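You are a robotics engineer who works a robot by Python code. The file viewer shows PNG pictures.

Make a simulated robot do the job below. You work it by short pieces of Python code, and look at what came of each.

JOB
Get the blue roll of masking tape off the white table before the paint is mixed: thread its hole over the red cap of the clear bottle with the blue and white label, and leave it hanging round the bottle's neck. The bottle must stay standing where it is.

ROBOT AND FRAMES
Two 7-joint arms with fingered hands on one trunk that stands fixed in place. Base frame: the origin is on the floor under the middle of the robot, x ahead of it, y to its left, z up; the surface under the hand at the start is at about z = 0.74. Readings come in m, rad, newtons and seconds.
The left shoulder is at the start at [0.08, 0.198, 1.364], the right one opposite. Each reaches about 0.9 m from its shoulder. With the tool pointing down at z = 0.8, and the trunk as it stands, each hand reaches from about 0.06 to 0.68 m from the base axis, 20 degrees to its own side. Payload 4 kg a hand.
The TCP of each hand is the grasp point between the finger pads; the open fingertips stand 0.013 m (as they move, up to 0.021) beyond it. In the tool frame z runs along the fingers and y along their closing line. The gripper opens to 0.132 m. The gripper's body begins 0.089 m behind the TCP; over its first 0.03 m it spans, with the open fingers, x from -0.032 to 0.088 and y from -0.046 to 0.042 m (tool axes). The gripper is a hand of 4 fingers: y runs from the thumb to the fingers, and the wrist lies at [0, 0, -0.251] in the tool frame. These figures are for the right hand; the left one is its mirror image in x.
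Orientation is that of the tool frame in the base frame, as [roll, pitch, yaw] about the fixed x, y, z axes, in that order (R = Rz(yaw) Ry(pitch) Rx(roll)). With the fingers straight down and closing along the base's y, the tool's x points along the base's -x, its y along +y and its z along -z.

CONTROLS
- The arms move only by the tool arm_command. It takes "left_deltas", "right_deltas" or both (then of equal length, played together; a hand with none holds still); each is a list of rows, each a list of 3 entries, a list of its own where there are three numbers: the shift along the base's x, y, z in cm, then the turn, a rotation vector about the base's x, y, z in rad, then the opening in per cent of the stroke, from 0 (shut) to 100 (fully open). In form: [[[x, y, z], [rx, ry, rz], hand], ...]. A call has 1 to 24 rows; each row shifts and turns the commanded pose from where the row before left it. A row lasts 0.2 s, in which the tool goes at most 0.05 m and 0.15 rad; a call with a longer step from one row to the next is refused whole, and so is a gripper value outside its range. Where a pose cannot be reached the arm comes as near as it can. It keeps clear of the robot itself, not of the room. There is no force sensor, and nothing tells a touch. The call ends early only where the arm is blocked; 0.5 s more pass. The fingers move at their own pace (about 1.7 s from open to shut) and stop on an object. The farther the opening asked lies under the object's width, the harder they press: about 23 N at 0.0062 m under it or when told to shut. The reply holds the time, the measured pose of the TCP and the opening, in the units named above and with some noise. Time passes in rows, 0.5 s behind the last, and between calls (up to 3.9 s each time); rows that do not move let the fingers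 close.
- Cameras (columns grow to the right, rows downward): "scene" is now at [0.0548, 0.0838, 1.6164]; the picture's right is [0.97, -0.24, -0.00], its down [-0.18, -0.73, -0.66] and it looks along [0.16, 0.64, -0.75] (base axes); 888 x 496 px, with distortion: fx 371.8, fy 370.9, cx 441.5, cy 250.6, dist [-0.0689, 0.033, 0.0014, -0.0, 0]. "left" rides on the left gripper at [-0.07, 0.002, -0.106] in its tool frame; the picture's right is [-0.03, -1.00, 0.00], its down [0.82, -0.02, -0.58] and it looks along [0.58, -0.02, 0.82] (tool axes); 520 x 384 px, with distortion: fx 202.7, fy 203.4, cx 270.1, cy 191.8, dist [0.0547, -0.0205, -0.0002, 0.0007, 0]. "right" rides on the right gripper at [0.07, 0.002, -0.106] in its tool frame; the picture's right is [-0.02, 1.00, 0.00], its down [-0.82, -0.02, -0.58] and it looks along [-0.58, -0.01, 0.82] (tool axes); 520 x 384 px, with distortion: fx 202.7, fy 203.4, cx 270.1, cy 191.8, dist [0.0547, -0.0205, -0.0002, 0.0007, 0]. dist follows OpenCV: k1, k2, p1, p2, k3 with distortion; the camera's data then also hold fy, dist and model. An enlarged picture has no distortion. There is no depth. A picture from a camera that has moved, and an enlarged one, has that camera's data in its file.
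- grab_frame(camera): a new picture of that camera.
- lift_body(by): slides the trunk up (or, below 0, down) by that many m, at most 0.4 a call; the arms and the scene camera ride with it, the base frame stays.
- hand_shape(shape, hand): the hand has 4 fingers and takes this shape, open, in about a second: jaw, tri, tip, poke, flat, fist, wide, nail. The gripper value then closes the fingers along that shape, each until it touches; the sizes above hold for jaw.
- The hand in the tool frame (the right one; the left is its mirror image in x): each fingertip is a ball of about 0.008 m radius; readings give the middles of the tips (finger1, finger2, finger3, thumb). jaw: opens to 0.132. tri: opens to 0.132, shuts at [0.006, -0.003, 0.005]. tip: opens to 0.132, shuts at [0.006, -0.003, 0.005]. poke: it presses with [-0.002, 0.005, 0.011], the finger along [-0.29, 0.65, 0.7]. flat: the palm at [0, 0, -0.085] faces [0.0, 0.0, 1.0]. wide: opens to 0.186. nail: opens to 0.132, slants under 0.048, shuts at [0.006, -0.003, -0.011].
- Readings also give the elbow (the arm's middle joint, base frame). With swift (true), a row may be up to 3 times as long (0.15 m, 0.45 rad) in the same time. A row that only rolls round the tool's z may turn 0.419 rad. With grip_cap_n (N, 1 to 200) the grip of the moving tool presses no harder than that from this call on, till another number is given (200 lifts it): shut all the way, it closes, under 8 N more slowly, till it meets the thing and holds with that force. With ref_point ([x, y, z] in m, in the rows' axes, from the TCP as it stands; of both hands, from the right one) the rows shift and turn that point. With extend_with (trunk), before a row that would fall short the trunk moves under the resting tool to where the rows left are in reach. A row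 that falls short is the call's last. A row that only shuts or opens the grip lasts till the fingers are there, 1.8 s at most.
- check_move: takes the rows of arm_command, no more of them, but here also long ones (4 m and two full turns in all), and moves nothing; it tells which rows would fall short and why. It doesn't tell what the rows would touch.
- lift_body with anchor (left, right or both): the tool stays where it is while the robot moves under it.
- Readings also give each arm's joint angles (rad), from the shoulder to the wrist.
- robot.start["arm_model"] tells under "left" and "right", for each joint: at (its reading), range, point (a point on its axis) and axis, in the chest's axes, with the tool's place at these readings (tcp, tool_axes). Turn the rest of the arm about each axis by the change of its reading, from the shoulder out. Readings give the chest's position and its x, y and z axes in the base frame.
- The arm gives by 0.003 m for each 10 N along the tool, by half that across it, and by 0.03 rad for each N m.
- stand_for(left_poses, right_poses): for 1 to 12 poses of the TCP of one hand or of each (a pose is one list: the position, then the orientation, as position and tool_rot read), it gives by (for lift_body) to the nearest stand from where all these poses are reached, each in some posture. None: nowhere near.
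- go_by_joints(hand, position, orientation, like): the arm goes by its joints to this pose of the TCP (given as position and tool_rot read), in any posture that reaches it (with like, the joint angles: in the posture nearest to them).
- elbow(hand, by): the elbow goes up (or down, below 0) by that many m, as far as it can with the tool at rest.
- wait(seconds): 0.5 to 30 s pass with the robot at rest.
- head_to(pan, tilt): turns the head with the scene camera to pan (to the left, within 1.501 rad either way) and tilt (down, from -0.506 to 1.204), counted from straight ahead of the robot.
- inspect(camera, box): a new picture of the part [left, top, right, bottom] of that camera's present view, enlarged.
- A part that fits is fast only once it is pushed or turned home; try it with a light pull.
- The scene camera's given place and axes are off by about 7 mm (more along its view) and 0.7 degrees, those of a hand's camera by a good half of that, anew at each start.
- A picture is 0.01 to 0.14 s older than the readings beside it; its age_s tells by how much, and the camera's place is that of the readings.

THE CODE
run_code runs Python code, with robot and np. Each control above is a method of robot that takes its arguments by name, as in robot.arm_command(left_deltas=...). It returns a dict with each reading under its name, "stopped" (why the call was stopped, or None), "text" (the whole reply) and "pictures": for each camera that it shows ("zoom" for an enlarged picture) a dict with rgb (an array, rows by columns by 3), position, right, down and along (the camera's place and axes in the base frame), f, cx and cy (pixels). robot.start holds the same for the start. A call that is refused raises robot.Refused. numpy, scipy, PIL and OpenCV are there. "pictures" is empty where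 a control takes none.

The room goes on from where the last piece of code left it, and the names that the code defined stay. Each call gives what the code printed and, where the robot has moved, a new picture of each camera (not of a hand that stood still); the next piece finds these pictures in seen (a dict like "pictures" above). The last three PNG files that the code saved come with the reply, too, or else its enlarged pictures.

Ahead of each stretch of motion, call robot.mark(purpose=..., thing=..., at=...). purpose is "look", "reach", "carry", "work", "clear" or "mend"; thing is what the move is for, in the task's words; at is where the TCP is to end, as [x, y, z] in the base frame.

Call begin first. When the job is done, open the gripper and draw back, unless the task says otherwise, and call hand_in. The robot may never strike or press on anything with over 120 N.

Request:
begin()

```text
The code runs in /workdir/runs/start0.
t: 0.0
left_position: [0.4299, 0.4705, 1.0932]
left_tool_rot: [3.14, 0.001, -3.141]
left_finger_gap: 0.1318
left_shape: jaw
left_fingertips: [[-0.0186, 0.0741, 0.0046], [0.018, 0.0738, 0.0051], [0.0178, -0.0732, 0.0054], [-0.0184, -0.0737, 0.0052]]
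left_joint angles: [0.663, -0.093, 1.672, 0.48, 1.278, -2.843, 2.187]
left_elbow: [0.1998, 0.2922, 1.2341]
right_position: [0.6329, 0.0728, 1.1671]
right_tool_rot: [3.14, -0.002, 3.141]
right_finger_gap: 0.1319
right_shape: jaw
right_fingertips: [[0.0175, 0.0742, 0.0047], [-0.0175, 0.0746, 0.0053], [-0.0177, -0.0745, 0.0051], [0.018, -0.0746, 0.005]]
right_joint angles: [-0.454, 1.154, 0.269, 0.642, 1.84, 2.868, 0.723]
right_elbow: [0.3717, -0.0542, 1.3079]
trunk travel left (down, up): [-0.773, 0.067]
chest position: [0.004, 0.002, 1.3649]
chest axes: [[1.0, 0.0004, -0.0029], [-0.0004, 1.0, -0.0016], [0.0029, 0.0016, 1.0]]
head pan, tilt: [1.326, 0.85]
at 0 s; pictures: scene, right, left
```

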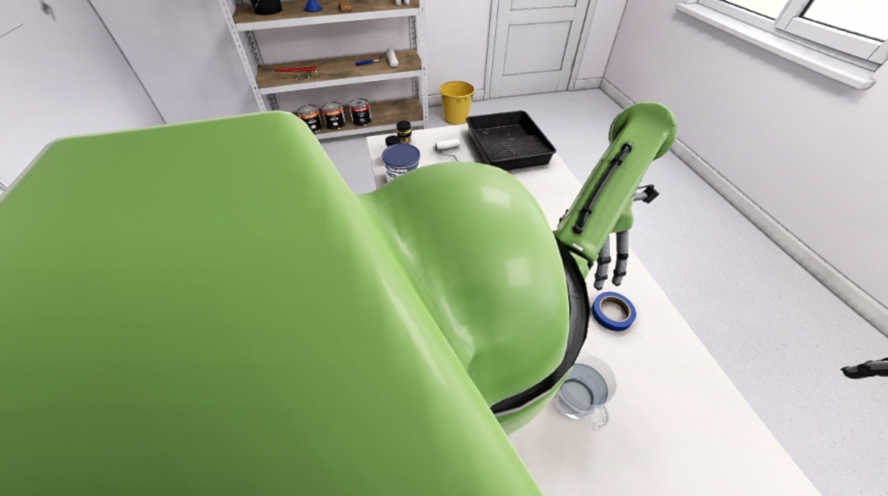

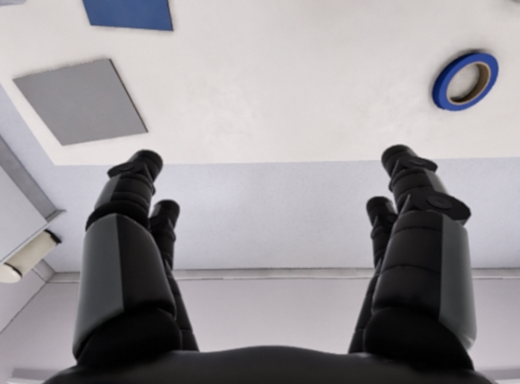

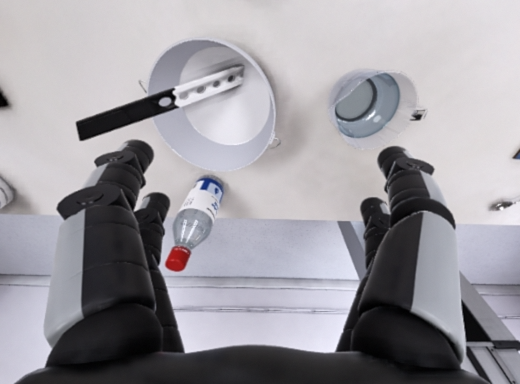

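```python
import json
print(robot.start.keys())
print(robot.start["arm_model"])
for k,p in robot.start["pictures"].items():
    print(k,{a:b for a,b in p.items() if a!='rgb'})
robot.mark(purpose="look", thing="tape roll and bottle", at=[0.43,0.47,1.093])
r=robot.head_to(pan=0.75,tilt=0.95)
print(r['text'])
```

```text
dict_keys(['stopped', 'text', 't', 'left_position', 'left_tool_rot', 'left_finger_gap', 'left_shape', 'left_fingertips', 'left_joint angles', 'left_elbow', 'right_position', 'right_tool_rot', 'right_finger_gap', 'right_shape', 'right_fingertips', 'right_joint angles', 'right_elbow', 'trunk travel left (down, up)', 'chest position', 'chest axes', 'head pan, tilt', 'pictures', 'arm_model'])
{'left': {'at': [0.66253, -0.0918, 1.67255, 0.47962, 1.27793, -2.84297, 2.1862], 'range': [[-1.8675, 1.8675], [-1.15192, 2.16421], [-0.45379, 1.65806], [0.03491, 2.56563], [-2.86234, 2.86234], [-2.86234, 2.86234], [-3.00197, 3.00197]], 'point': [[0.0758, 0.1951, 0.1007], [0.0761, 0.1953, 0.0007], [0.0644, 0.1861, -0.1666], [0.1964, 0.2891, -0.1284], [0.2777, 0.3525, -0.1139], [0.4218, 0.465, -0.0158], [0.4222, 0.4653, -0.0858]], 'axis': [[-0.0029, -0.0016, 1.0], [0.6152, -0.7884, 0.0005], [0.6152, -0.7884, 0.0005], [0.6152, -0.7884, 0.0005], [-0.6945, -0.5422, -0.473], [-0.503, -0.7092, 0.494], [-0.0058, -0.0046, 1.0]], 'slides': [False, False, False, False, False, False, False], 'tcp': [0.4232, 0.4662, -0.2671], 'tool_axes': [[-1.0, 0.0003, -0.0058], [0.0002, 1.0, 0.0046], [0.0058, 0.0046, -1.0]]}, 'right': {'at': [-0.45396, 1.15296, 0.26861, 0.6428, 1.83975, 2.86793, 0.72257], 'range': [[-1.8675, 1.8675], [-1.15192, 2.16421], [-0.45379, 1.65806], [0.03491, 2.56563], [-2.86234, 2.86234], [-2.86234, 2.86234], [-3.00197, 3.00197]], 'point': [[0.0758, -0.1999, 0.1001], [0.0761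, -0.1998, 0.0], [0.2142, -0.1323, -0.0676], [0.3683, -0.0572, -0.0564], [0.4609, -0.012, -0.0415], [0.6248, 0.0679, 0.0574], [0.6251, 0.0681, -0.0126]], 'axis': [[0.0029, 0.0016, -1.0], [0.4385, -0.8987, -0.0002], [0.4385, -0.8987, -0.0002], [0.4385, -0.8987, -0.0002], [0.7901, 0.3854, 0.4766], [0.6518, 0.5742, -0.4954], [0.0048, 0.0029, -1.0]], 'slides': [False, False, False, False, False, False, False], 'tcp': [0.626, 0.0687, -0.194], 'tool_axes': [[-1.0, -0.0002, -0.0048], [-0.0002, 1.0, 0.0029], [0.0048, 0.0029, -1.0]]}}
scene {'position': array([0.0548, 0.0838, 1.6164]), 'right': array([ 0.9704, -0.2417, -0.0024]), 'down': array([-0.1833, -0.7296, -0.6588]), 'along': array([ 0.1575,  0.6397, -0.7523]), 'f': 371.8, 'cx': 441.5, 'cy': 250.6, 'fy': 370.9, 'dist': array([-0.0689,  0.033 ,  0.0014, -0.    ,  0.    ]), 'model': 'radial', 'age_s': 0.031}
right {'position': array([0.562 , 0.0744, 1.2735]), 'right': array([ 0.0241,  0.9997, -0.0021]), 'down': array([ 0.8168, -0.0185,  0.5766]), 'along': array([ 0.5764, -0.0156, -0.817 ]), 'f': 202.7, 'cx': 270.1, 'cy': 191.8, 'fy': 203.4, 'dist': array([ 0.0547, -0.0205, -0.0002,  0.0007,  0.    ]), 'model': 'radial', 'age_s': 0.042}
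left {'position': array([0.4991, 0.4716, 1.1997]), 'right': array([ 0.0252, -0.9997, -0.0021]), 'down': array([-0.8161, -0.0217,  0.5774]), 'along': array([-0.5774, -0.0128, -0.8164]), 'f': 202.7, 'cx': 270.1, 'cy': 191.8, 'fy': 203.4, 'dist': array([ 0.0547, -0.0205, -0.0002,  0.0007,  0.    ]), 'model': 'radial', 'age_s': 0.044}
t: 1.4
left_position: [0.4297, 0.4701, 1.0931]
left_tool_rot: [3.141, 0.001, -3.141]
left_finger_gap: 0.1318
left_shape: jaw
left_fingertips: [[-0.0186, 0.0741, 0.0046], [0.018, 0.0738, 0.0051], [0.0178, -0.0732, 0.0054], [-0.0184, -0.0737, 0.0052]]
left_joint angles: [0.663, -0.093, 1.676, 0.476, 1.279, -2.843, 2.187]
left_elbow: [0.2017, 0.2888, 1.2337]
right_position: [0.6327, 0.0726, 1.1672]
right_tool_rot: [-3.141, -0.002, 3.141]
right_finger_gap: 0.1319
right_shape: jaw
right_fingertips: [[0.0175, 0.0742, 0.0047], [-0.0175, 0.0746, 0.0053], [-0.0177, -0.0745, 0.0051], [0.018, -0.0746, 0.005]]
right_joint angles: [-0.454, 1.154, 0.271, 0.641, 1.838, 2.869, 0.721]
right_elbow: [0.3717, -0.0542, 1.3079]
trunk travel left (down, up): [-0.773, 0.067]
chest position: [0.004, 0.0021, 1.3649]
chest axes: [[1.0, 0.0, -0.0028], [0.0, 1.0, -0.0017], [0.0028, 0.0017, 1.0]]
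head pan, tilt: [0.75, 0.948]
at 1 s; pictures: scene
```

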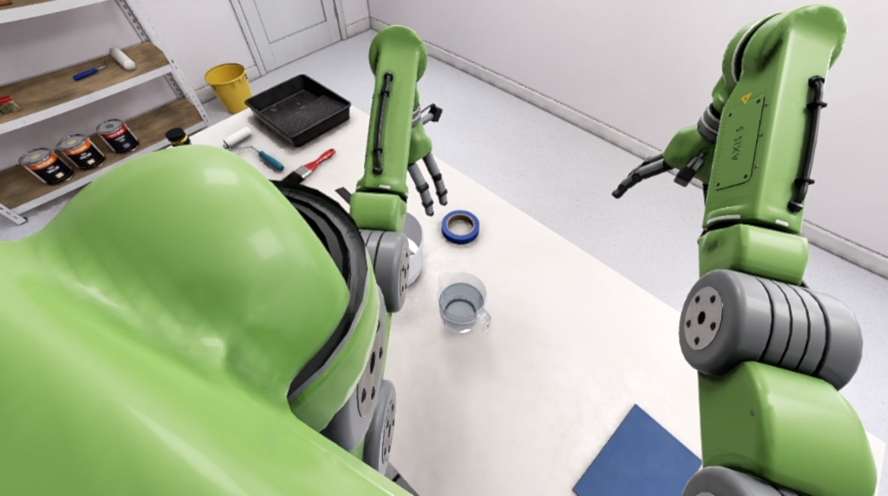

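```python
import cv2
from PIL import Image
from scipy.spatial.transform import Rotation as Rot
def Kof(p):
    return np.array([[p['f'],0,p['cx']],[0,p.get('fy',p['f']),p['cy']],[0,0,1.]])
def Dof(p):
    d=p.get('dist',None)
    return np.zeros(5) if d is None else np.array(d,float)
def ray(p,u,v):
    x=cv2.undistortPoints(np.array([[[u,v]]],float),Kof(p),Dof(p))[0,0]
    d=x[0]*np.array(p['right'])+x[1]*np.array(p['down'])+np.array(p['along'])
    return np.array(p['position']),d/np.linalg.norm(d)
def onz(p,u,v,z):
    o,d=ray(p,u,v); return o+d*(z-o[2])/d[2]
def proj(p,P):
    P=np.atleast_2d(np.array(P,float))
    R=np.array([p['right'],p['down'],p['along']])
    Q=(P-np.array(p['position']))@R.T
    uv,_=cv2.projectPoints(Q,np.zeros(3),np.zeros(3),Kof(p),Dof(p))
    return uv[:,0,:]
def tri(rays):
    A=np.zeros((3,3));b=np.zeros(3)
    for o,d in rays:
        M=np.eye(3)-np.outer(d,d);A+=M;b+=M@o
    P=np.linalg.solve(A,b)
    return P,[np.linalg.norm((np.eye(3)-np.outer(d,d))@(P-o)) for o,d in rays]
S0=robot.start['pictures']
zs=robot.inspect(camera="scene",box=[410,180,510,270])['pictures']['zoom']
zr=robot.inspect(camera="right",box=[420,35,510,125])['pictures']['zoom']
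zl=robot.inspect(camera="left",box=[140,160,250,280])['pictures']['zoom']
for n,z in (('zs',zs),('zr',zr),('zl',zl)):
    Image.fromarray(z['rgb']).save(n+'.png'); print(n,z['rgb'].shape,{a:b for a,b in z.items() if a!='rgb'})
```

```text
zs (498, 888, 3) {'position': array([0.0912, 0.0556, 1.6084]), 'right': array([ 6.821e-01, -7.312e-01, -7.000e-04]), 'down': array([-0.5957, -0.5551, -0.5804]), 'along': array([ 0.424 ,  0.3964, -0.8143]), 'f': 2042.7, 'cx': 341.6, 'cy': 391.0, 'age_s': 0.05}
zr (385, 520, 3) {'position': array([0.5618, 0.0742, 1.2736]), 'right': array([ 0.0242,  0.9997, -0.0031]), 'down': array([ 0.8174, -0.0179,  0.5758]), 'along': array([ 0.5756, -0.0164, -0.8176]), 'f': 896.0, 'cx': -572.3, 'cy': 668.4, 'age_s': 0.028}
zl (385, 520, 3) {'position': array([0.499 , 0.4713, 1.1995]), 'right': array([ 0.0252, -0.9997, -0.001 ]), 'down': array([-0.8156, -0.0211,  0.5782]), 'along': array([-0.5781, -0.0137, -0.8158]), 'f': 657.6, 'cx': 499.4, 'cy': 102.6, 'age_s': 0.03}
at 1 s; pictures: zs.png, zr.png, zl.png
```

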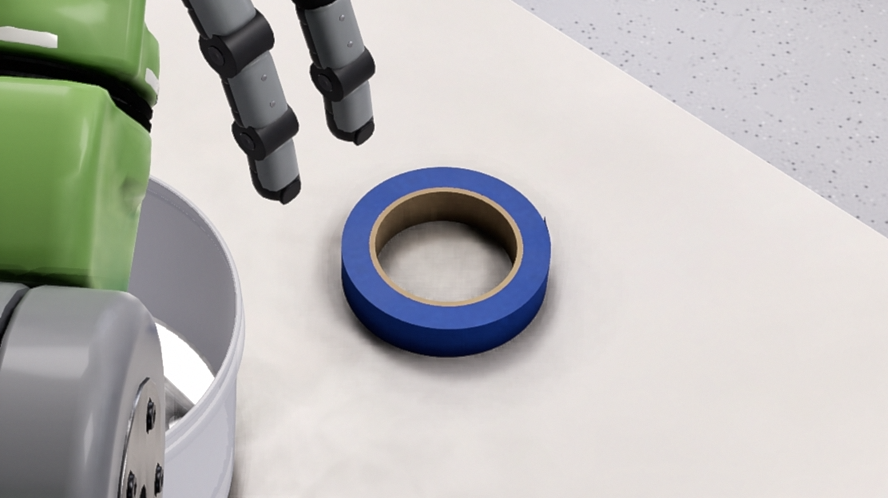

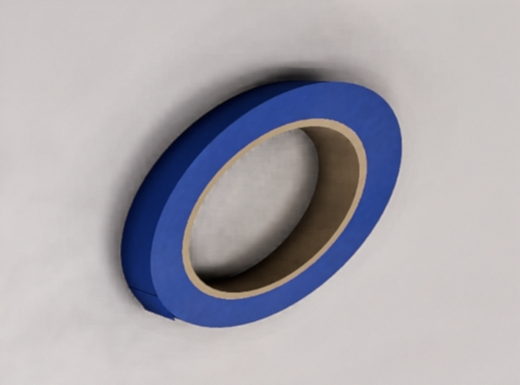

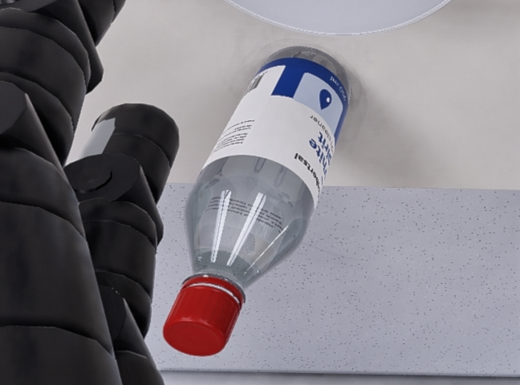

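```python
from scipy import ndimage as ndi
from scipy.optimize import least_squares
def tape_edges(z):
    im=z['rgb'].astype(int)
    blue=(im[...,2]>im[...,0]+25)&(im[...,2]>im[...,1]+15)
    blue=ndi.binary_opening(blue,iterations=1)
    lab,n=ndi.label(blue); k=np.argmax(np.bincount(lab.ravel())[1:])+1
    m=(lab==k).astype(np.uint8)
    cs,h=cv2.findContours(m,cv2.RETR_CCOMP,cv2.CHAIN_APPROX_NONE)
    cs=sorted(cs,key=lambda c:-len(c))
    return cs[0][:,0,:].astype(float),cs[1][:,0,:].astype(float)
E={}
for n,z in (('zs',zs),('zr',zr)):
    o,i=tape_edges(z);E[n]=(o,i)
    print(n,cv2.fitEllipse(i.astype(np.float32)),cv2.fitEllipse(o.astype(np.float32)))
def circfit(P):
    A=np.c_[2*P[:,0],2*P[:,1],np.ones(len(P))]
    s=np.linalg.lstsq(A,(P[:,:2]**2).sum(1),rcond=None)[0]
    r=np.sqrt(s[2]+s[0]**2+s[1]**2)
    return s[:2],r,np.std(np.linalg.norm(P[:,:2]-s[:2],axis=1))
for zz in (0.74,0.75,0.76,0.77,0.78,0.8):
    for n,z in (('zs',zs),('zr',zr)):
        P=np.array([onz(z,u,v,zz) for u,v in E[n][1][::4]])
        print(zz,n,circfit(P))
# bottle
for zz in (0.74,0.76):
    print('base',onz(zl,305,75,zz))
for zz in (0.94,0.96,0.98,1.0,1.02):
    print('cap',onz(zl,195,337,zz), np.linalg.norm(onz(zl,163,331,zz)-onz(zl,227,345,zz)))
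```

```text
zs ((445.6517639160156, 246.35203552246094), (120.27267456054688, 155.25559997558594), 93.51957702636719) ((445.51788330078125, 259.9591064453125), (188.67747497558594, 213.13015747070312), 96.50928497314453)
zr ((274.0494384765625, 208.3404998779297), (133.9896240234375, 222.7698516845703), 46.39936065673828) ((261.0743713378906, 202.29367065429688), (203.25904846191406, 314.0437927246094), 53.070194244384766)
0.74 zs (array([0.65447931, 0.5037404 ]), np.float64(0.042765148026900394), np.float64(0.00017193813565312134))
0.74 zr (array([0.64955173, 0.52211801]), np.float64(0.04373578242878771), np.float64(0.00019691256031989626))
0.75 zs (array([0.6479929 , 0.49857987]), np.float64(0.042272688929400844), np.float64(0.00016995819397126093))
0.75 zr (array([0.6479072 , 0.51372374]), np.float64(0.0429161463263034), np.float64(0.0001932222949465893))
0.76 zs (array([0.6415065 , 0.49341934]), np.float64(0.041780229831897074), np.float64(0.0001679782522893869))
0.76 zr (array([0.64626268, 0.50532948]), np.float64(0.04209651022381028), np.float64(0.00018953202957327868))
0.77 zs (array([0.6350201 , 0.48825881]), np.float64(0.041287770734395005), np.float64(0.00016599831060752786))
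0.77 zr (array([0.64461816, 0.49693521]), np.float64(0.04127687412132395), np.float64(0.00018584176419996653))
0.78 zs (array([0.62853369, 0.48309828]), np.float64(0.040795311636902844), np.float64(0.00016401836892566352))
0.78 zr (array([0.64297364, 0.48854095]), np.float64(0.04045723801883247), np.float64(0.00018215149882665755))
0.8 zs (array([0.61556088, 0.47277722]), np.float64(0.03981039344189848), np.float64(0.0001600584855619322))
0.8 zr (array([0.63968459, 0.47175242]), np.float64(0.03881796581386209), np.float64(0.00017477096808003354))
base [0.19733387 0.62599512 0.74      ]
base [0.21046406 0.61926193 0.76      ]
cap [0.12396574 0.65936814 0.94      ] 0.040388161032413814
cap [0.15287011 0.64487348 0.96      ] 0.03727539332278648
cap [0.18177448 0.63037883 0.98      ] 0.03416262561315932
cap [0.21067886 0.61588417 1.        ] 0.03104985790353199
cap [0.23958323 0.60138952 1.02      ] 0.02793709019390476
at 1 s; pictures: none, as the robot has not moved
```

```python
zl1=robot.inspect(camera="left",box=[150,165,240,280])['pictures']['zoom']
zl2=robot.inspect(camera="left",box=[60,20,300,200])['pictures']['zoom']
zl3=robot.inspect(camera="left",box=[145,215,232,280])['pictures']['zoom']
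for n,z in (('zl1',zl1),('zl2',zl2),('zl3',zl3)):
    Image.fromarray(z['rgb']).resize((1040,770),Image.LANCZOS).save(n+'.png'); print(n,z['rgb'].shape,{a:b for a,b in z.items() if a!='rgb'})
```

```text
zl1 (385, 520, 3) {'position': array([0.499 , 0.4713, 1.1995]), 'right': array([ 0.0252, -0.9997, -0.001 ]), 'down': array([-0.8156, -0.0211,  0.5782]), 'along': array([-0.5781, -0.0137, -0.8158]), 'f': 686.9, 'cx': 510.8, 'cy': 90.3, 'age_s': 0.03}
zl2 (385, 520, 3) {'position': array([0.499 , 0.4713, 1.1995]), 'right': array([ 0.0252, -0.9997, -0.001 ]), 'down': array([-0.8156, -0.0211,  0.5782]), 'along': array([-0.5781, -0.0137, -0.8158]), 'f': 447.3, 'cx': 451.7, 'cy': 367.0, 'age_s': 0.03}
zl3 (385, 520, 3) {'position': array([0.499 , 0.4713, 1.1995]), 'right': array([ 0.0252, -0.9997, -0.001 ]), 'down': array([-0.8156, -0.0211,  0.5782]), 'along': array([-0.5781, -0.0137, -0.8158]), 'f': 1214.9, 'cx': 741.8, 'cy': -136.3, 'age_s': 0.03}
at 1 s; pictures: zl1.png, zl2.png, zl3.png
```

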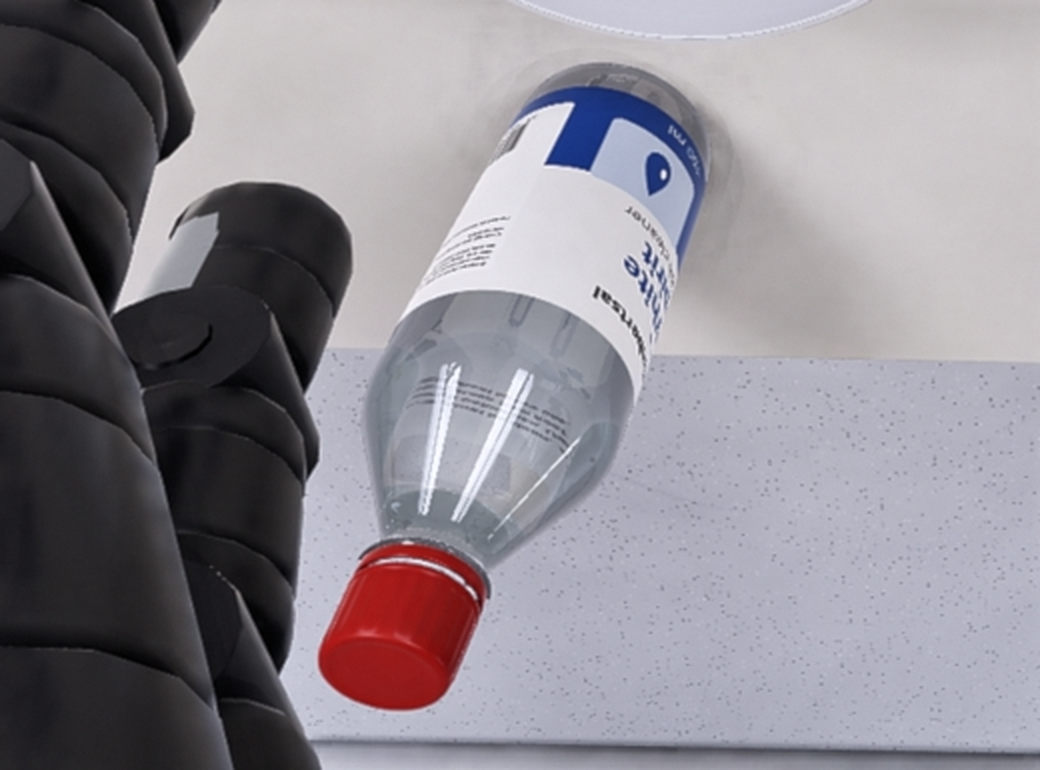

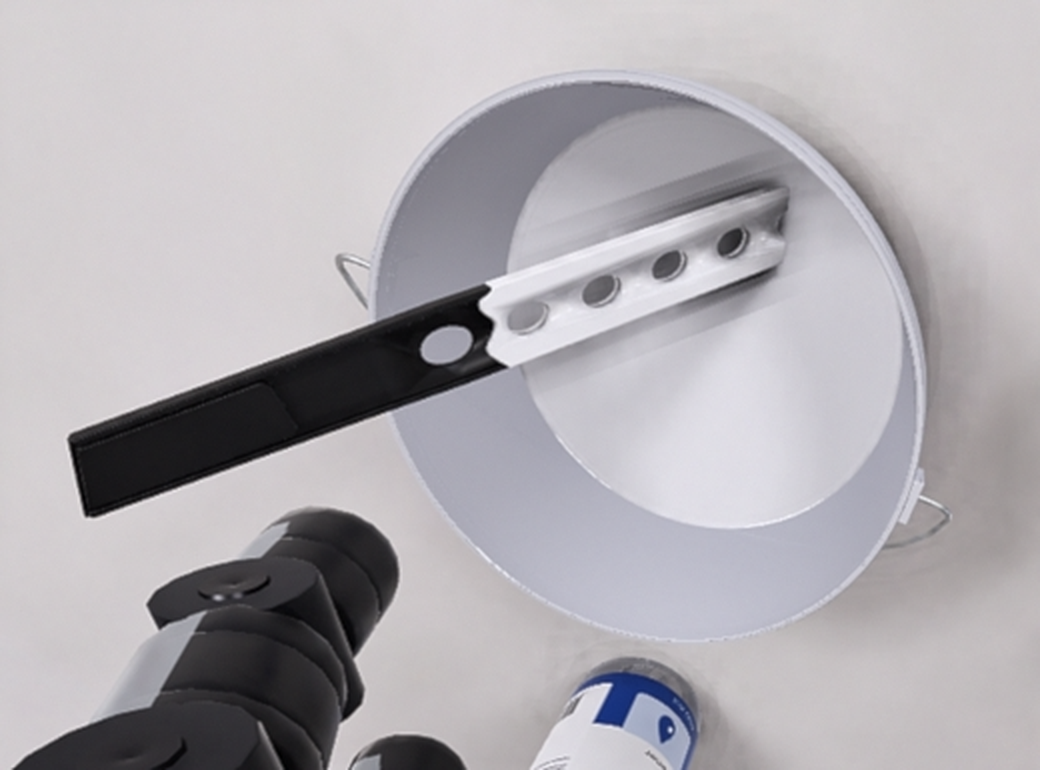

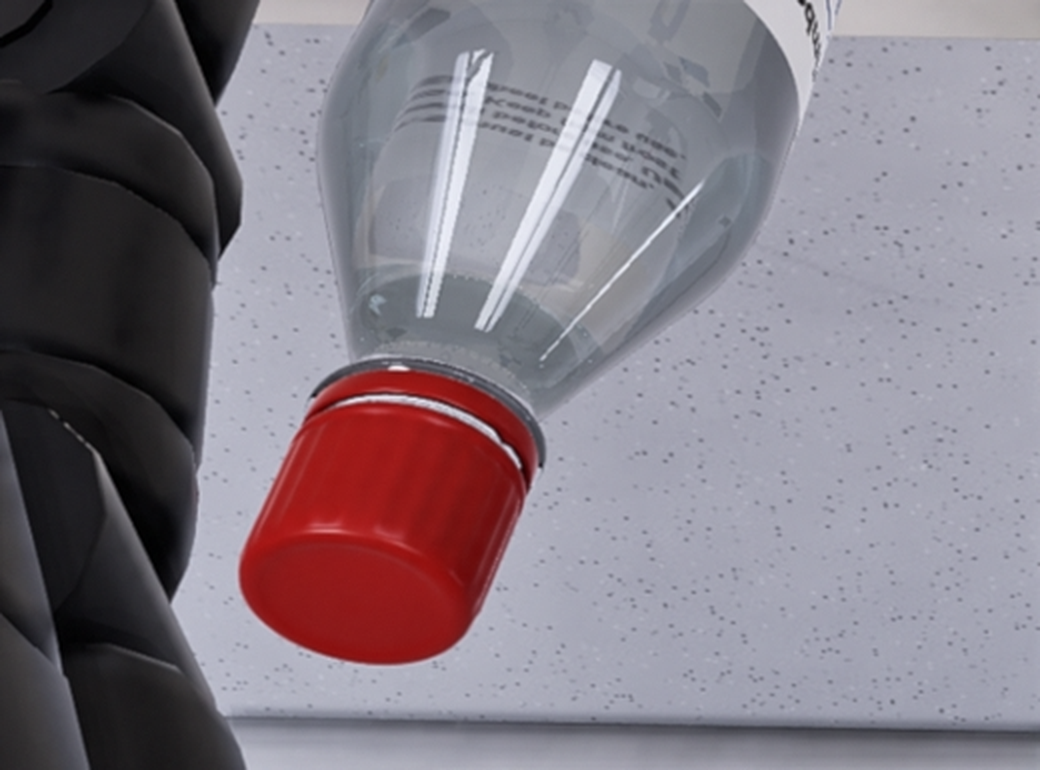

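```python
def dist_axis(p,u,v,c):
    o,d=ray(p,u,v)
    t=((c-o[:2])@d[:2])/(d[:2]@d[:2]); P=o+t*d
    return np.linalg.norm(P[:2]-c),P[2]
def h(u,v): return ((u+.5)/2-.5,(v+.5)/2-.5)
body=[(515,122),(465,205),(410,300),(706,200),(680,285),(645,380)]
base=[(560,76),(610,63),(660,78),(695,110)]
def res(x):
    c=x[:2];r=x[2]
    a=[dist_axis(zl1,*h(*q),c)[0]-r for q in body]
    b=[np.linalg.norm(onz(zl1,*h(*q),0.745)[:2]-c)-r for q in base]
    return a+b
s=least_squares(res,[0.2,0.62,0.04]);print(s.x,np.round(s.fun,4))
cB=s.x[:2]
for q in body+[(375,380),(363,420),(368,470),(383,535),(625,430),(600,485),(550,530),(492,570)]:
    print(q,np.round(dist_axis(zl1,*h(*q),cB),4))
for q in [(340,60),(318,140),(327,220),(345,320),(352,355),(790,160),(760,235),(720,290),(630,355),(540,415),(310,400),(245,555),(530,485),(480,610)]:
    print('z3',q,np.round(dist_axis(zl3,*h(*q),cB),4))
print('cap top',dist_axis(zl3,*h(360,597),cB))
# label top edge
for q in [(410,310),(480,290),(550,302),(620,350)]:
    o,d=ray(zl1,*h(*q)); 
    A=d[:2]@d[:2];B=2*(o[:2]-cB)@d[:2];C=(o[:2]-cB)@(o[:2]-cB)-s.x[2]**2
    t=(-B-np.sqrt(max(B*B-4*A*C,0)))/2/A; print('label',o+t*d)
rim=[(370,300),(400,180),(500,92),(610,70),(750,108),(860,215),(925,370),(905,510),(820,610),(690,642),(560,608),(440,500)]
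for zz in (0.85,0.87,0.89,0.91):
    print(zz,circfit(np.array([onz(zl2,*h(*q),zz) for q in rim])))
for zz in (0.92,0.95,1.0): print('paddle',onz(zl2,*h(80,475),zz))
print('edge',onz(zl1,*h(340,348),0.74),onz(zl1,*h(1030,362),0.74))
# tape outer
for n,z in (('zs',zs),('zr',zr)):
    c0=circfit(np.array([onz(z,u,v,0.765) for u,v in E[n][1][::4]]))[0]
    P=np.array([onz(z,u,v,0.765) for u,v in E[n][0]])
    rr=np.linalg.norm(P[:,:2]-c0,axis=1); print(n,c0,np.percentile(rr,[5,20,35,50,95,100]))
print('bottom near', onz(zs,447,356,0.74), onz(zs,447,328,0.765))
print('hole', np.linalg.norm(onz(zs,376,246,0.765)-onz(zs,517,247,0.765)))
```

```text
[0.1884945  0.62580894 0.03907222] [-0.0006  0.0005  0.0009  0.0002  0.0006 -0.0008 -0.0017  0.0007  0.0007
 -0.0006]
(515, 122) [0.0385 0.7588]
(465, 205) [0.0396 0.8133]
(410, 300) [0.04   0.8647]
(706, 200) [0.0393 0.7599]
(680, 285) [0.0397 0.8124]
(645, 380) [0.0382 0.8626]
(375, 380) [0.0376 0.8996]
(363, 420) [0.0351 0.9146]
(368, 470) [0.0276 0.9296]
(383, 535) [0.0162 0.9474]
(625, 430) [0.0371 0.886 ]
(600, 485) [0.0351 0.9098]
(550, 530) [0.0255 0.9299]
(492, 570) [0.0143 0.9477]
z3 (340, 60) [0.0391 0.8958]
z3 (318, 140) [0.036  0.9128]
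z3 (327, 220) [0.0289 0.9263]
z3 (345, 320) [0.0196 0.9423]
z3 (352, 355) [0.0164 0.9477]
z3 (790, 160) [0.038  0.8837]
z3 (760, 235) [0.0371 0.9022]
z3 (720, 290) [0.0336 0.9157]
z3 (630, 355) [0.0232 0.9326]
z3 (540, 415) [0.0133 0.9478]
z3 (310, 400) [0.019  0.9576]
z3 (245, 555) [0.0177 0.9846]
z3 (530, 485) [0.0158 0.9605]
z3 (480, 610) [0.0155 0.9827]
cap top (np.float64(0.0008233104976889856), np.float64(0.9853999935070834))
label [0.21471587 0.65477578 0.87454919]
label [0.2274333  0.62903519 0.87930473]
label [0.22352427 0.60850133 0.87966761]
label [0.20426178 0.59005938 0.879544  ]
0.85 (array([0.40204003, 0.56307951]), np.float64(0.10257342516063045), np.float64(0.000916484179895146))
0.87 (array([0.40758852, 0.55782747]), np.float64(0.09670370126016613), np.float64(0.0008640387332631099))
0.89 (array([0.41313702, 0.55257542]), np.float64(0.09083397735970161), np.float64(0.0008115932866310403))
0.91 (array([0.41868551, 0.54732337]), np.float64(0.0849642534592382), np.float64(0.0007591478399990031))
paddle [0.39525436 0.73103498 0.92      ]
paddle [0.40638985 0.70315645 0.95      ]
paddle [0.424949   0.65669223 1.        ]
edge [0.07364325 0.76738794 0.74      ] [0.07324306 0.45749196 0.74      ]
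zs [0.6382633  0.49083908] [0.05554011 0.05573975 0.05592967 0.05626951 0.07243    0.07279938]
zr [0.64544042 0.50113235] [0.05583729 0.0560175  0.05617251 0.05642467 0.07285362 0.07336311]
bottom near [0.59795424 0.45308017 0.74      ] [0.59692881 0.45355111 0.765     ]
hole 0.07526194530705191
at 1 s; pictures: none, as the robot has not moved
```

```python
R0=Rot.from_euler('xyz',[np.pi,0,np.pi]).as_matrix()
def Rt(yaw,tilt,az=None):
    # yaw about z of the start pose; tilt: fingers lean outward along azimuth az
    if az is None: az=yaw
    ax=np.array([np.sin(az),-np.cos(az),0.])
    return Rot.from_rotvec(ax*tilt).as_matrix()@Rot.from_euler('z',yaw).as_matrix()@R0
def eul(R): return Rot.from_matrix(R).as_euler('xyz').tolist()
T=np.array([0.643,0.498,0.757]); B=np.array([cB[0],cB[1],0.915])
d=np.radians
print(Rt(d(28),d(15)))
for tl in (0,5,10,15,20,25,30):
    R=Rt(d(28),d(tl)); R2=Rt(d(75),d(tl))
    r=robot.stand_for(left_poses=[list(T)+eul(R)])
    r2=robot.stand_for(left_poses=[list(T)+eul(R),list(T+[0,0,0.1])+eul(R),list(B)+eul(R2),list(B+[0,0,0.13])+eul(R2)])
    print(tl,r['text'],'|',r2['text'])
```

```text
[[-8.52861883e-01 -4.69471563e-01  2.28523653e-01]
 [-4.53474707e-01  8.82947593e-01  1.21508182e-01]
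 [-2.58819045e-01  1.52892912e-16 -9.65925826e-01]]
0 by: None | by: None
5 by: None | by: None
10 by: -0.3 | by: None
15 by: -0.3 | by: None
20 by: -0.3 | by: None
25 by: -0.4 | by: -0.1
30 by: -0.3 | by: -0.1
at 1 s; pictures: scene
```

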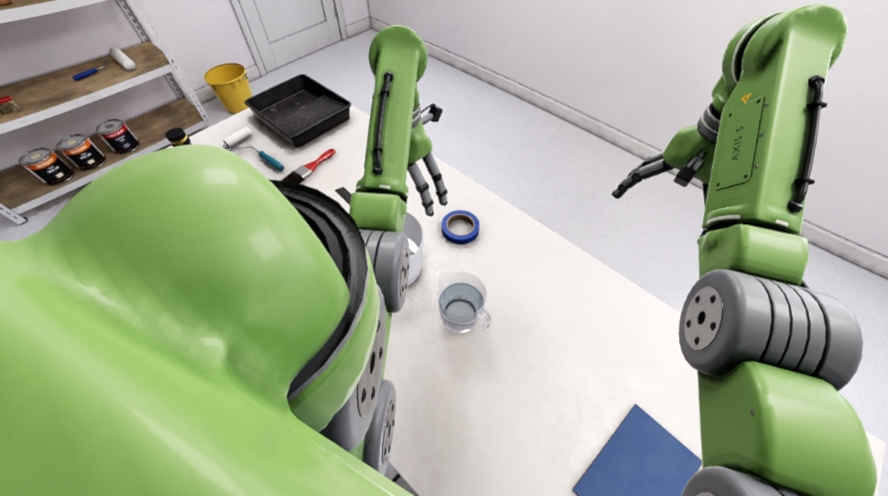

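```python
AM=robot.start['arm_model']['left']
q0=np.array(AM['at']); rng=np.array(AM['range']); PT=np.array(AM['point']); AX=np.array(AM['axis']); AX/=np.linalg.norm(AX,axis=1)[:,None]
CH=np.array(robot.start['chest position']); CA=np.array(robot.start['chest axes']).T
def fk(q,dz=0):
    R=np.eye(3);t=np.zeros(3);pts=[]
    for i in range(7):
        pts.append(R@PT[i]+t)
        Ri=Rot.from_rotvec(AX[i]*(q[i]-q0[i])).as_matrix()
        t=t+R@(PT[i]-Ri@PT[i]); R=R@Ri
    p=R@np.array(AM['tcp'])+t; Rr=R@np.array(AM['tool_axes']).T
    o=CH+[0,0,dz]
    return CA@p+o,CA@Rr,np.array([CA@x+o for x in pts])
print(fk(np.array(robot.start['left_joint angles'])))
def ik(p,R,dz,qi,m=0.02):
    def f(q):
        a,b,_=fk(q,dz)
        return np.r_[(a-p),0.2*Rot.from_matrix(b@R.T).as_rotvec(),1e-4*(q-qi)]
    lo=rng[:,0]+m;hi=rng[:,1]-m
    s=least_squares(f,np.clip(qi,lo+1e-6,hi-1e-6),bounds=(lo,hi))
    return s.x,np.linalg.norm(s.fun[:6])
qs=np.array(robot.start['left_joint angles'])
for tl in (8,10,12,15,18,20):
    for dz in (-0.1,-0.15,-0.2,-0.25,-0.3,-0.35):
        q,e=ik(T,Rt(d(28),d(tl)),dz,qs)
        q2,e2=ik(B+[0,0,0.11],Rt(d(75),d(tl)),dz,qs)
        q3,e3=ik(B,Rt(d(75),d(tl)),dz,qs)
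        print(tl,dz,np.round(q,2),round(e,4),'elb z',np.round(fk(q,dz)[2][2:5,2],2),'| above bottle',round(e2,4),'at',round(e3,4))
```

```text
(array([0.42585854, 0.46789493, 1.09515867]), array([[-1.00001858, -0.0014062 ,  0.0018343 ],
       [-0.00133363,  1.00000871,  0.00212613],
       [-0.00183913,  0.00212119, -1.00002894]]), array([[0.08001399, 0.19729144, 1.46506802],
       [0.08002389, 0.19733156, 1.36506683],
       [0.06768874, 0.18772988, 1.19783412],
       [0.19976155, 0.29094629, 1.23519324],
       [0.28106361, 0.35445211, 1.24921471],
       [0.42545521, 0.4673167 , 1.34646583],
       [0.42557763, 0.46744353, 1.27646388]]))
8 -0.1 [ 0.49  1.16 -0.21  0.33  0.37 -1.31  1.94] 0.0066 elb z [1.2  1.13 1.07] | above bottle 0.0058 at 0.0
8 -0.15 [ 0.49  0.96  0.16  0.32  0.46 -1.56  2.03] 0.0 elb z [1.12 1.08 1.03] | above bottle 0.0333 at 0.0
8 -0.2 [ 0.49  0.86  0.4   0.34  0.54 -1.74  2.11] 0.0 elb z [1.05 1.04 1.  ] | above bottle 0.0586 at 0.0
8 -0.25 [ 0.49  0.83  0.52  0.35  0.61 -1.9   2.18] 0.0 elb z [1.   1.   0.98] | above bottle 0.0711 at 0.028
8 -0.3 [ 0.49  0.86  0.6   0.34  0.68 -2.04  2.25] 0.0 elb z [0.96 0.97 0.96] | above bottle 0.0829 at 0.0538
8 -0.35 [ 0.49  0.92  0.64  0.33  0.76 -2.17  2.33] 0.0 elb z [0.91 0.95 0.94] | above bottle 0.0936 at 0.0687
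10 -0.1 [ 0.49  1.16 -0.21  0.33  0.36 -1.29  1.93] 0.0016 elb z [1.2  1.13 1.07] | above bottle 0.0014 at 0.0
10 -0.15 [ 0.49  0.85  0.3   0.34  0.46 -1.56  2.03] 0.0 elb z [1.1  1.07 1.02] | above bottle 0.0287 at 0.0
10 -0.2 [ 0.49  0.77  0.48  0.35  0.53 -1.73  2.1 ] 0.0 elb z [1.04 1.03 1.  ] | above bottle 0.054 at 0.0
10 -0.25 [ 0.49  0.76  0.6   0.36  0.6  -1.88  2.17] 0.0 elb z [0.99 0.99 0.97] | above bottle 0.0766 at 0.0234
10 -0.3 [ 0.49  0.79  0.67  0.36  0.67 -2.02  2.24] 0.0 elb z [0.95 0.96 0.95] | above bottle 0.081 at 0.0491
10 -0.35 [ 0.49  0.85  0.71  0.35  0.75 -2.15  2.32] 0.0 elb z [0.9  0.94 0.94] | above bottle 0.0904 at 0.0724
12 -0.1 [ 0.49  0.94  0.07  0.33  0.38 -1.33  1.94] 0.0 elb z [1.17 1.11 1.05] | above bottle 0.0 at 0.0
12 -0.15 [ 0.49  0.76  0.39  0.35  0.45 -1.54  2.02] 0.0 elb z [1.09 1.06 1.02] | above bottle 0.0239 at 0.0
12 -0.2 [ 0.49  0.7   0.56  0.37  0.52 -1.71  2.09] 0.0 elb z [1.04 1.02 0.99] | above bottle 0.0491 at 0.0
12 -0.25 [ 0.49  0.69  0.66  0.38  0.59 -1.86  2.16] 0.0 elb z [0.99 0.99 0.97] | above bottle 0.0721 at 0.0186
12 -0.3 [ 0.49  0.73  0.73  0.38  0.66 -2.    2.23] 0.0 elb z [0.94 0.96 0.95] | above bottle 0.0795 at 0.0443
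12 -0.35 [ 0.49  0.79  0.77  0.37  0.73 -2.13  2.3 ] 0.0 elb z [0.9  0.93 0.93] | above bottle 0.0875 at 0.0677
15 -0.1 [ 0.49  0.77  0.28  0.35  0.37 -1.33  1.94] 0.0 elb z [1.14 1.09 1.04] | above bottle 0.0 at 0.0
15 -0.15 [ 0.49  0.65  0.5   0.39  0.44 -1.52  2.01] 0.0 elb z [1.08 1.04 1.01] | above bottle 0.0164 at 0.0
15 -0.2 [ 0.49  0.6   0.65  0.41  0.51 -1.67  2.08] 0.0 elb z [1.03 1.01 0.98] | above bottle 0.0415 at 0.0
15 -0.25 [ 0.49  0.6   0.75  0.42  0.57 -1.82  2.14] 0.0 elb z [0.98 0.98 0.96] | above bottle 0.0646 at 0.0112
15 -0.3 [ 0.49  0.64  0.81  0.42  0.64 -1.96  2.21] 0.0 elb z [0.93 0.95 0.94] | above bottle 0.0849 at 0.0367
15 -0.35 [ 0.49  0.7   0.85  0.4   0.71 -2.09  2.28] 0.0 elb z [0.89 0.92 0.92] | above bottle 0.084 at 0.0602
18 -0.1 [ 0.49  0.65  0.4   0.37  0.36 -1.3   1.93] 0.0 elb z [1.13 1.08 1.03] | above bottle 0.0 at 0.0
18 -0.15 [ 0.49  0.55  0.59  0.41  0.43 -1.48  2.  ] 0.0 elb z [1.07 1.04 1.  ] | above bottle 0.0087 at 0.0
18 -0.2 [ 0.49  0.52  0.73  0.44  0.49 -1.63  2.06] 0.0 elb z [1.02 1.   0.97] | above bottle 0.0337 at 0.0
18 -0.25 [ 0.49  0.52  0.82  0.45  0.55 -1.78  2.12] 0.0 elb z [0.97 0.97 0.95] | above bottle 0.0568 at 0.0035
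18 -0.3 [ 0.49  0.55  0.88  0.45  0.62 -1.92  2.19] 0.0 elb z [0.92 0.94 0.93] | above bottle 0.0775 at 0.0288
18 -0.35 [ 0.49  0.62  0.92  0.44  0.69 -2.04  2.26] 0.0 elb z [0.88 0.91 0.91] | above bottle 0.0814 at 0.0523
20 -0.1 [ 0.49  0.58  0.46  0.39  0.36 -1.28  1.92] 0.0 elb z [1.12 1.07 1.02] | above bottle 0.0 at 0.0
20 -0.15 [ 0.49  0.49  0.64  0.43  0.42 -1.45  1.98] 0.0 elb z [1.07 1.03 0.99] | above bottle 0.0034 at 0.0
20 -0.2 [ 0.49  0.46  0.77  0.46  0.48 -1.6   2.04] 0.0 elb z [1.01 0.99 0.97] | above bottle 0.0283 at 0.0
20 -0.25 [ 0.49  0.47  0.86  0.48  0.54 -1.75  2.11] 0.0 elb z [0.96 0.96 0.95] | above bottle 0.0515 at 0.0
20 -0.3 [ 0.49  0.5   0.92  0.48  0.6  -1.88  2.17] 0.0 elb z [0.92 0.93 0.93] | above bottle 0.0723 at 0.0235
20 -0.35 [ 0.49  0.56  0.96  0.47  0.67 -2.01  2.24] 0.0 elb z [0.87 0.9  0.91] | above bottle 0.0803 at 0.047
at 1 s; pictures: none, as the robot has not moved
```

```python
for tl in (12,15,18,20):
    R=Rt(d(28),d(tl)); R2=Rt(d(75),d(tl))
    out=[]
    for up in (0.0,0.09,0.10,0.11):
        r2=robot.stand_for(left_poses=[list(T)+eul(R),list(B)+eul(R2),list(B+[0,0,up])+eul(R2)])
        out.append(r2['text'])
    print(tl,out)
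a=robot.inspect(camera="scene",box=[600,110,730,220])['pictures']['zoom']
b=robot.inspect(camera="scene",box=[370,90,480,230])['pictures']['zoom']
Image.fromarray(a['rgb']).save('a.png');Image.fromarray(b['rgb']).save('b.png')
```

```text
12 ['by: -0.2', 'by: None', 'by: None', 'by: None']
15 ['by: -0.2', 'by: None', 'by: None', 'by: None']
18 ['by: -0.2', 'by: None', 'by: None', 'by: None']
20 ['by: -0.2', 'by: None', 'by: None', 'by: None']
at 1 s; pictures: scene, a.png, b.png
```

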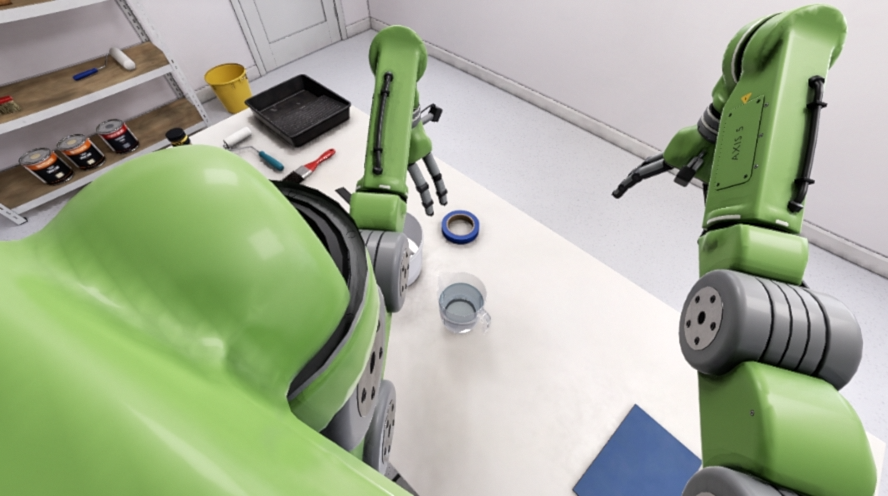

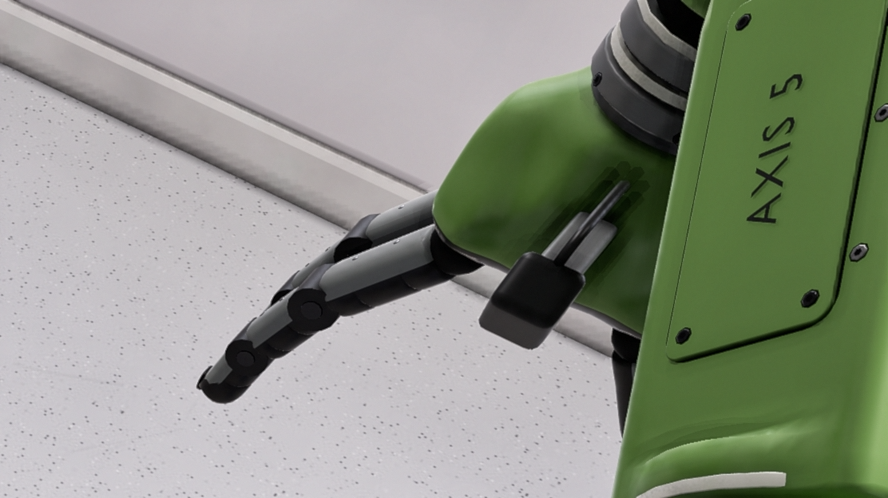

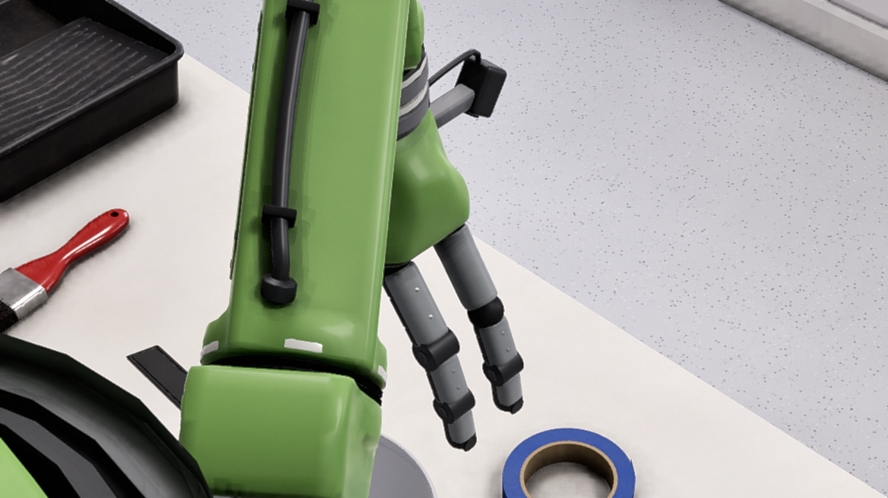

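```python
cur=robot.start
def pose(r): return np.array(r['left_position']),Rot.from_euler('xyz',r['left_tool_rot']).as_matrix()
pc,Rc=pose(cur)
def row(p0,Ra,p1,Rb,g): return [((np.array(p1)-p0)*100).tolist(),Rot.from_matrix(Rb@Ra.T).as_rotvec().tolist(),g]
for tl in (15,18):
  for dz in (-0.1,-0.12,-0.14,-0.16):
    R=Rt(d(28),d(tl)); R2=Rt(d(75),d(tl)); sh=np.array([0,0,-dz])
    W=[(pc,Rc),(T+sh+[0,0,0.08],R),(T+sh,R),(T+sh+[-0.03,0,0.2],R),(B+sh+[0,0,0.11],R2),(B+sh,R2)]
    rows=[row(*W[i],*W[i+1],100) for i in range(len(W)-1)]
    r=robot.check_move(left_deltas=rows)
    print(tl,dz,r['text'])
```

```text
15 -0.1 every row is in reach
left fingertips at the last pose, as now bent (base frame): [[0.12, 0.661, 1.015], [0.111, 0.627, 1.006], [0.254, 0.589, 1.006], [0.263, 0.623, 1.015]]
15 -0.12 every row is in reach
left fingertips at the last pose, as now bent (base frame): [[0.12, 0.661, 1.035], [0.111, 0.627, 1.026], [0.254, 0.589, 1.026], [0.263, 0.623, 1.035]]
15 -0.14 left hand would fall short: row 4 (row 4: joint 3, 6 at its end (1 is at the shoulder); short by 0.087 m and 0.157 rad; another posture of the arm reaches the last pose; with extend_with the robot looks for a place from which the rows are in reach)
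left fingertips at the last pose, as now bent (base frame): [[0.12, 0.661, 1.055], [0.111, 0.627, 1.046], [0.254, 0.589, 1.046], [0.263, 0.623, 1.055]]
15 -0.16 left hand would fall short: row 4, 5 (row 4: joint 3, 6 at its end (1 is at the shoulder); short by 0.149 m and 0.262 rad; another posture of the arm reaches the last pose; with extend_with the robot looks for a place from which the rows are in reach)
left fingertips at the last pose, as now bent (base frame): [[0.12, 0.661, 1.075], [0.111, 0.627, 1.066], [0.254, 0.589, 1.066], [0.263, 0.623, 1.075]]
18 -0.1 every row is in reach
left fingertips at the last pose, as now bent (base frame): [[0.12, 0.661, 1.016], [0.111, 0.628, 1.005], [0.254, 0.59, 1.005], [0.263, 0.623, 1.016]]
18 -0.12 every row is in reach
left fingertips at the last pose, as now bent (base frame): [[0.12, 0.661, 1.036], [0.111, 0.628, 1.025], [0.254, 0.59, 1.025], [0.263, 0.623, 1.036]]
18 -0.14 left hand would fall short: row 4 (row 4: joint 3, 6 at its end (1 is at the shoulder); short by 0.025 m and 0.052 rad; another posture of the arm reaches the last pose; with extend_with the robot looks for a place from which the rows are in reach)
left fingertips at the last pose, as now bent (base frame): [[0.12, 0.661, 1.056], [0.111, 0.628, 1.045], [0.254, 0.59, 1.045], [0.263, 0.623, 1.056]]
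18 -0.16 left hand would fall short: row 4 (row 4: joint 3, 6 at its end (1 is at the shoulder); short by 0.112 m and 0.192 rad; another posture of the arm reaches the last pose; with extend_with the robot looks for a place from which the rows are in reach)
left fingertips at the last pose, as now bent (base frame): [[0.12, 0.661, 1.076], [0.111, 0.628, 1.065], [0.254, 0.59, 1.065], [0.263, 0.623, 1.076]]
at 1 s; pictures: scene
```

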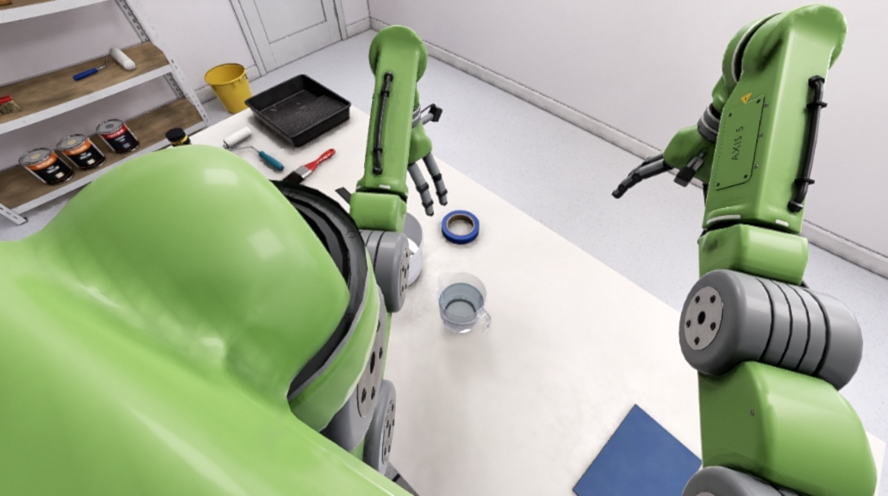

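```python
from scipy.spatial.transform import Slerp
def bez(P,n=400):
    P=[np.array(p,float) for p in P]; t=np.linspace(0,1,n)[:,None]
    Q=[np.repeat(p[None],n,0) for p in P]
    while len(Q)>1: Q=[(1-t)*a+t*b for a,b in zip(Q[:-1],Q[1:])]
    return Q[0]
def path_rows(curve,Ra,Rb,g,n,rot_span=(0,1),ease=0.6):
    s=np.r_[0,np.cumsum(np.linalg.norm(np.diff(curve,axis=0),axis=1))]; L=s[-1]
    u=np.linspace(0,1,n+1); u=(1-ease)*u+ease*(0.5-0.5*np.cos(np.pi*u))
    P=np.array([[np.interp(x*L,s,curve[:,k]) for k in range(3)] for x in u])
    w=np.clip((u-rot_span[0])/(rot_span[1]-rot_span[0]),0,1)
    Rs=Slerp([0,1],Rot.from_matrix([Ra,Rb]))(w).as_matrix()
    gs=g if hasattr(g,'__len__') else [g]*n
    return [row(P[i],Rs[i],P[i+1],Rs[i+1],gs[i]) for i in range(n)],P,Rs
Rg=Rt(d(28),d(14))
pre=np.array([0.640,0.496,0.835])
robot.mark(purpose="reach", thing="blue roll of masking tape", at=[0.643,0.498,0.76])
r=robot.lift_body(by=-0.105); print(r['text'])
pc,Rc=pose(r)
rows,P,Rs=path_rows(bez([pc,[0.60,0.49,0.98],[0.635,0.494,0.94],pre]),Rc,Rg,100,10,rot_span=(0,0.85))
print(np.round(P,3))
c=robot.check_move(left_deltas=rows); print(c['text'])
if c['text'].startswith('every row'):
    r=robot.arm_command(left_deltas=rows); print(r['text']); cmdP,cmdR=pre.copy(),Rg.copy()
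```

```text
t: 3.2
left_position: [0.4275, 0.4694, 0.9882]
left_tool_rot: [3.14, 0.001, -3.141]
left_finger_gap: 0.1318
left_shape: jaw
left_fingertips: [[-0.0186, 0.0741, 0.0046], [0.018, 0.0738, 0.0051], [0.0178, -0.0732, 0.0054], [-0.0184, -0.0737, 0.0052]]
left_joint angles: [0.663, -0.093, 1.653, 0.503, 1.293, -2.859, 2.201]
left_elbow: [0.2006, 0.2915, 1.1284]
right_position: [0.6317, 0.072, 1.0615]
right_tool_rot: [-3.141, -0.002, 3.141]
right_finger_gap: 0.1319
right_shape: jaw
right_fingertips: [[0.0175, 0.0742, 0.0047], [-0.0175, 0.0746, 0.0053], [-0.0177, -0.0745, 0.0051], [0.018, -0.0746, 0.005]]
right_joint angles: [-0.454, 1.159, 0.236, 0.674, 1.819, 2.889, 0.702]
right_elbow: [0.3704, -0.0548, 1.2017]
trunk travel left (down, up): [-0.668, 0.172]
chest position: [0.004, 0.002, 1.2622]
chest axes: [[1.0, 0.0, -0.0027], [0.0, 1.0, -0.0016], [0.0027, 0.0016, 1.0]]
head pan, tilt: [0.75, 0.948]
[[0.428 0.469 0.988]
 [0.444 0.471 0.987]
 [0.469 0.474 0.985]
 [0.5   0.478 0.982]
 [0.537 0.482 0.975]
 [0.575 0.487 0.961]
 [0.607 0.491 0.938]
 [0.627 0.494 0.907]
 [0.636 0.495 0.876]
 [0.639 0.496 0.852]
 [0.64  0.496 0.835]]
every row is in reach
left fingertips at the last pose, as now bent (base frame): [[0.623, 0.569, 0.835], [0.592, 0.553, 0.826], [0.661, 0.422, 0.826], [0.692, 0.439, 0.835]]
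t: 6.3
left_position: [0.6418, 0.4935, 0.8333]
left_tool_rot: [-3.14, 0.245, -2.656]
left_finger_gap: 0.1318
left_shape: jaw
left_fingertips: [[-0.0186, 0.0741, 0.0046], [0.018, 0.0738, 0.0051], [0.0178, -0.0732, 0.0054], [-0.0184, -0.0737, 0.0052]]
left_joint angles: [0.487, 0.6, 0.539, 0.531, 0.522, -1.707, 2.091]
left_elbow: [0.3122, 0.3209, 1.087]
right_position: [0.6326, 0.0737, 1.0608]
right_tool_rot: [-3.141, -0.002, 3.141]
right_finger_gap: 0.1319
right_shape: jaw
right_fingertips: [[0.0175, 0.0742, 0.0047], [-0.0175, 0.0746, 0.0053], [-0.0177, -0.0745, 0.0051], [0.018, -0.0746, 0.005]]
right_joint angles: [-0.454, 1.155, 0.241, 0.674, 1.817, 2.89, 0.7]
right_elbow: [0.3696, -0.0539, 1.2023]
left joints allow a turn about the tool's z of: [5.061, -0.873]
trunk travel left (down, up): [-0.668, 0.172]
chest position: [0.0043, 0.0031, 1.2629]
chest axes: [[1.0, 0.0, -0.0036], [0.0, 1.0, -0.0018], [0.0036, 0.0018, 1.0]]
head pan, tilt: [0.75, 0.948]
at 6 s; pictures: scene, right, left
```

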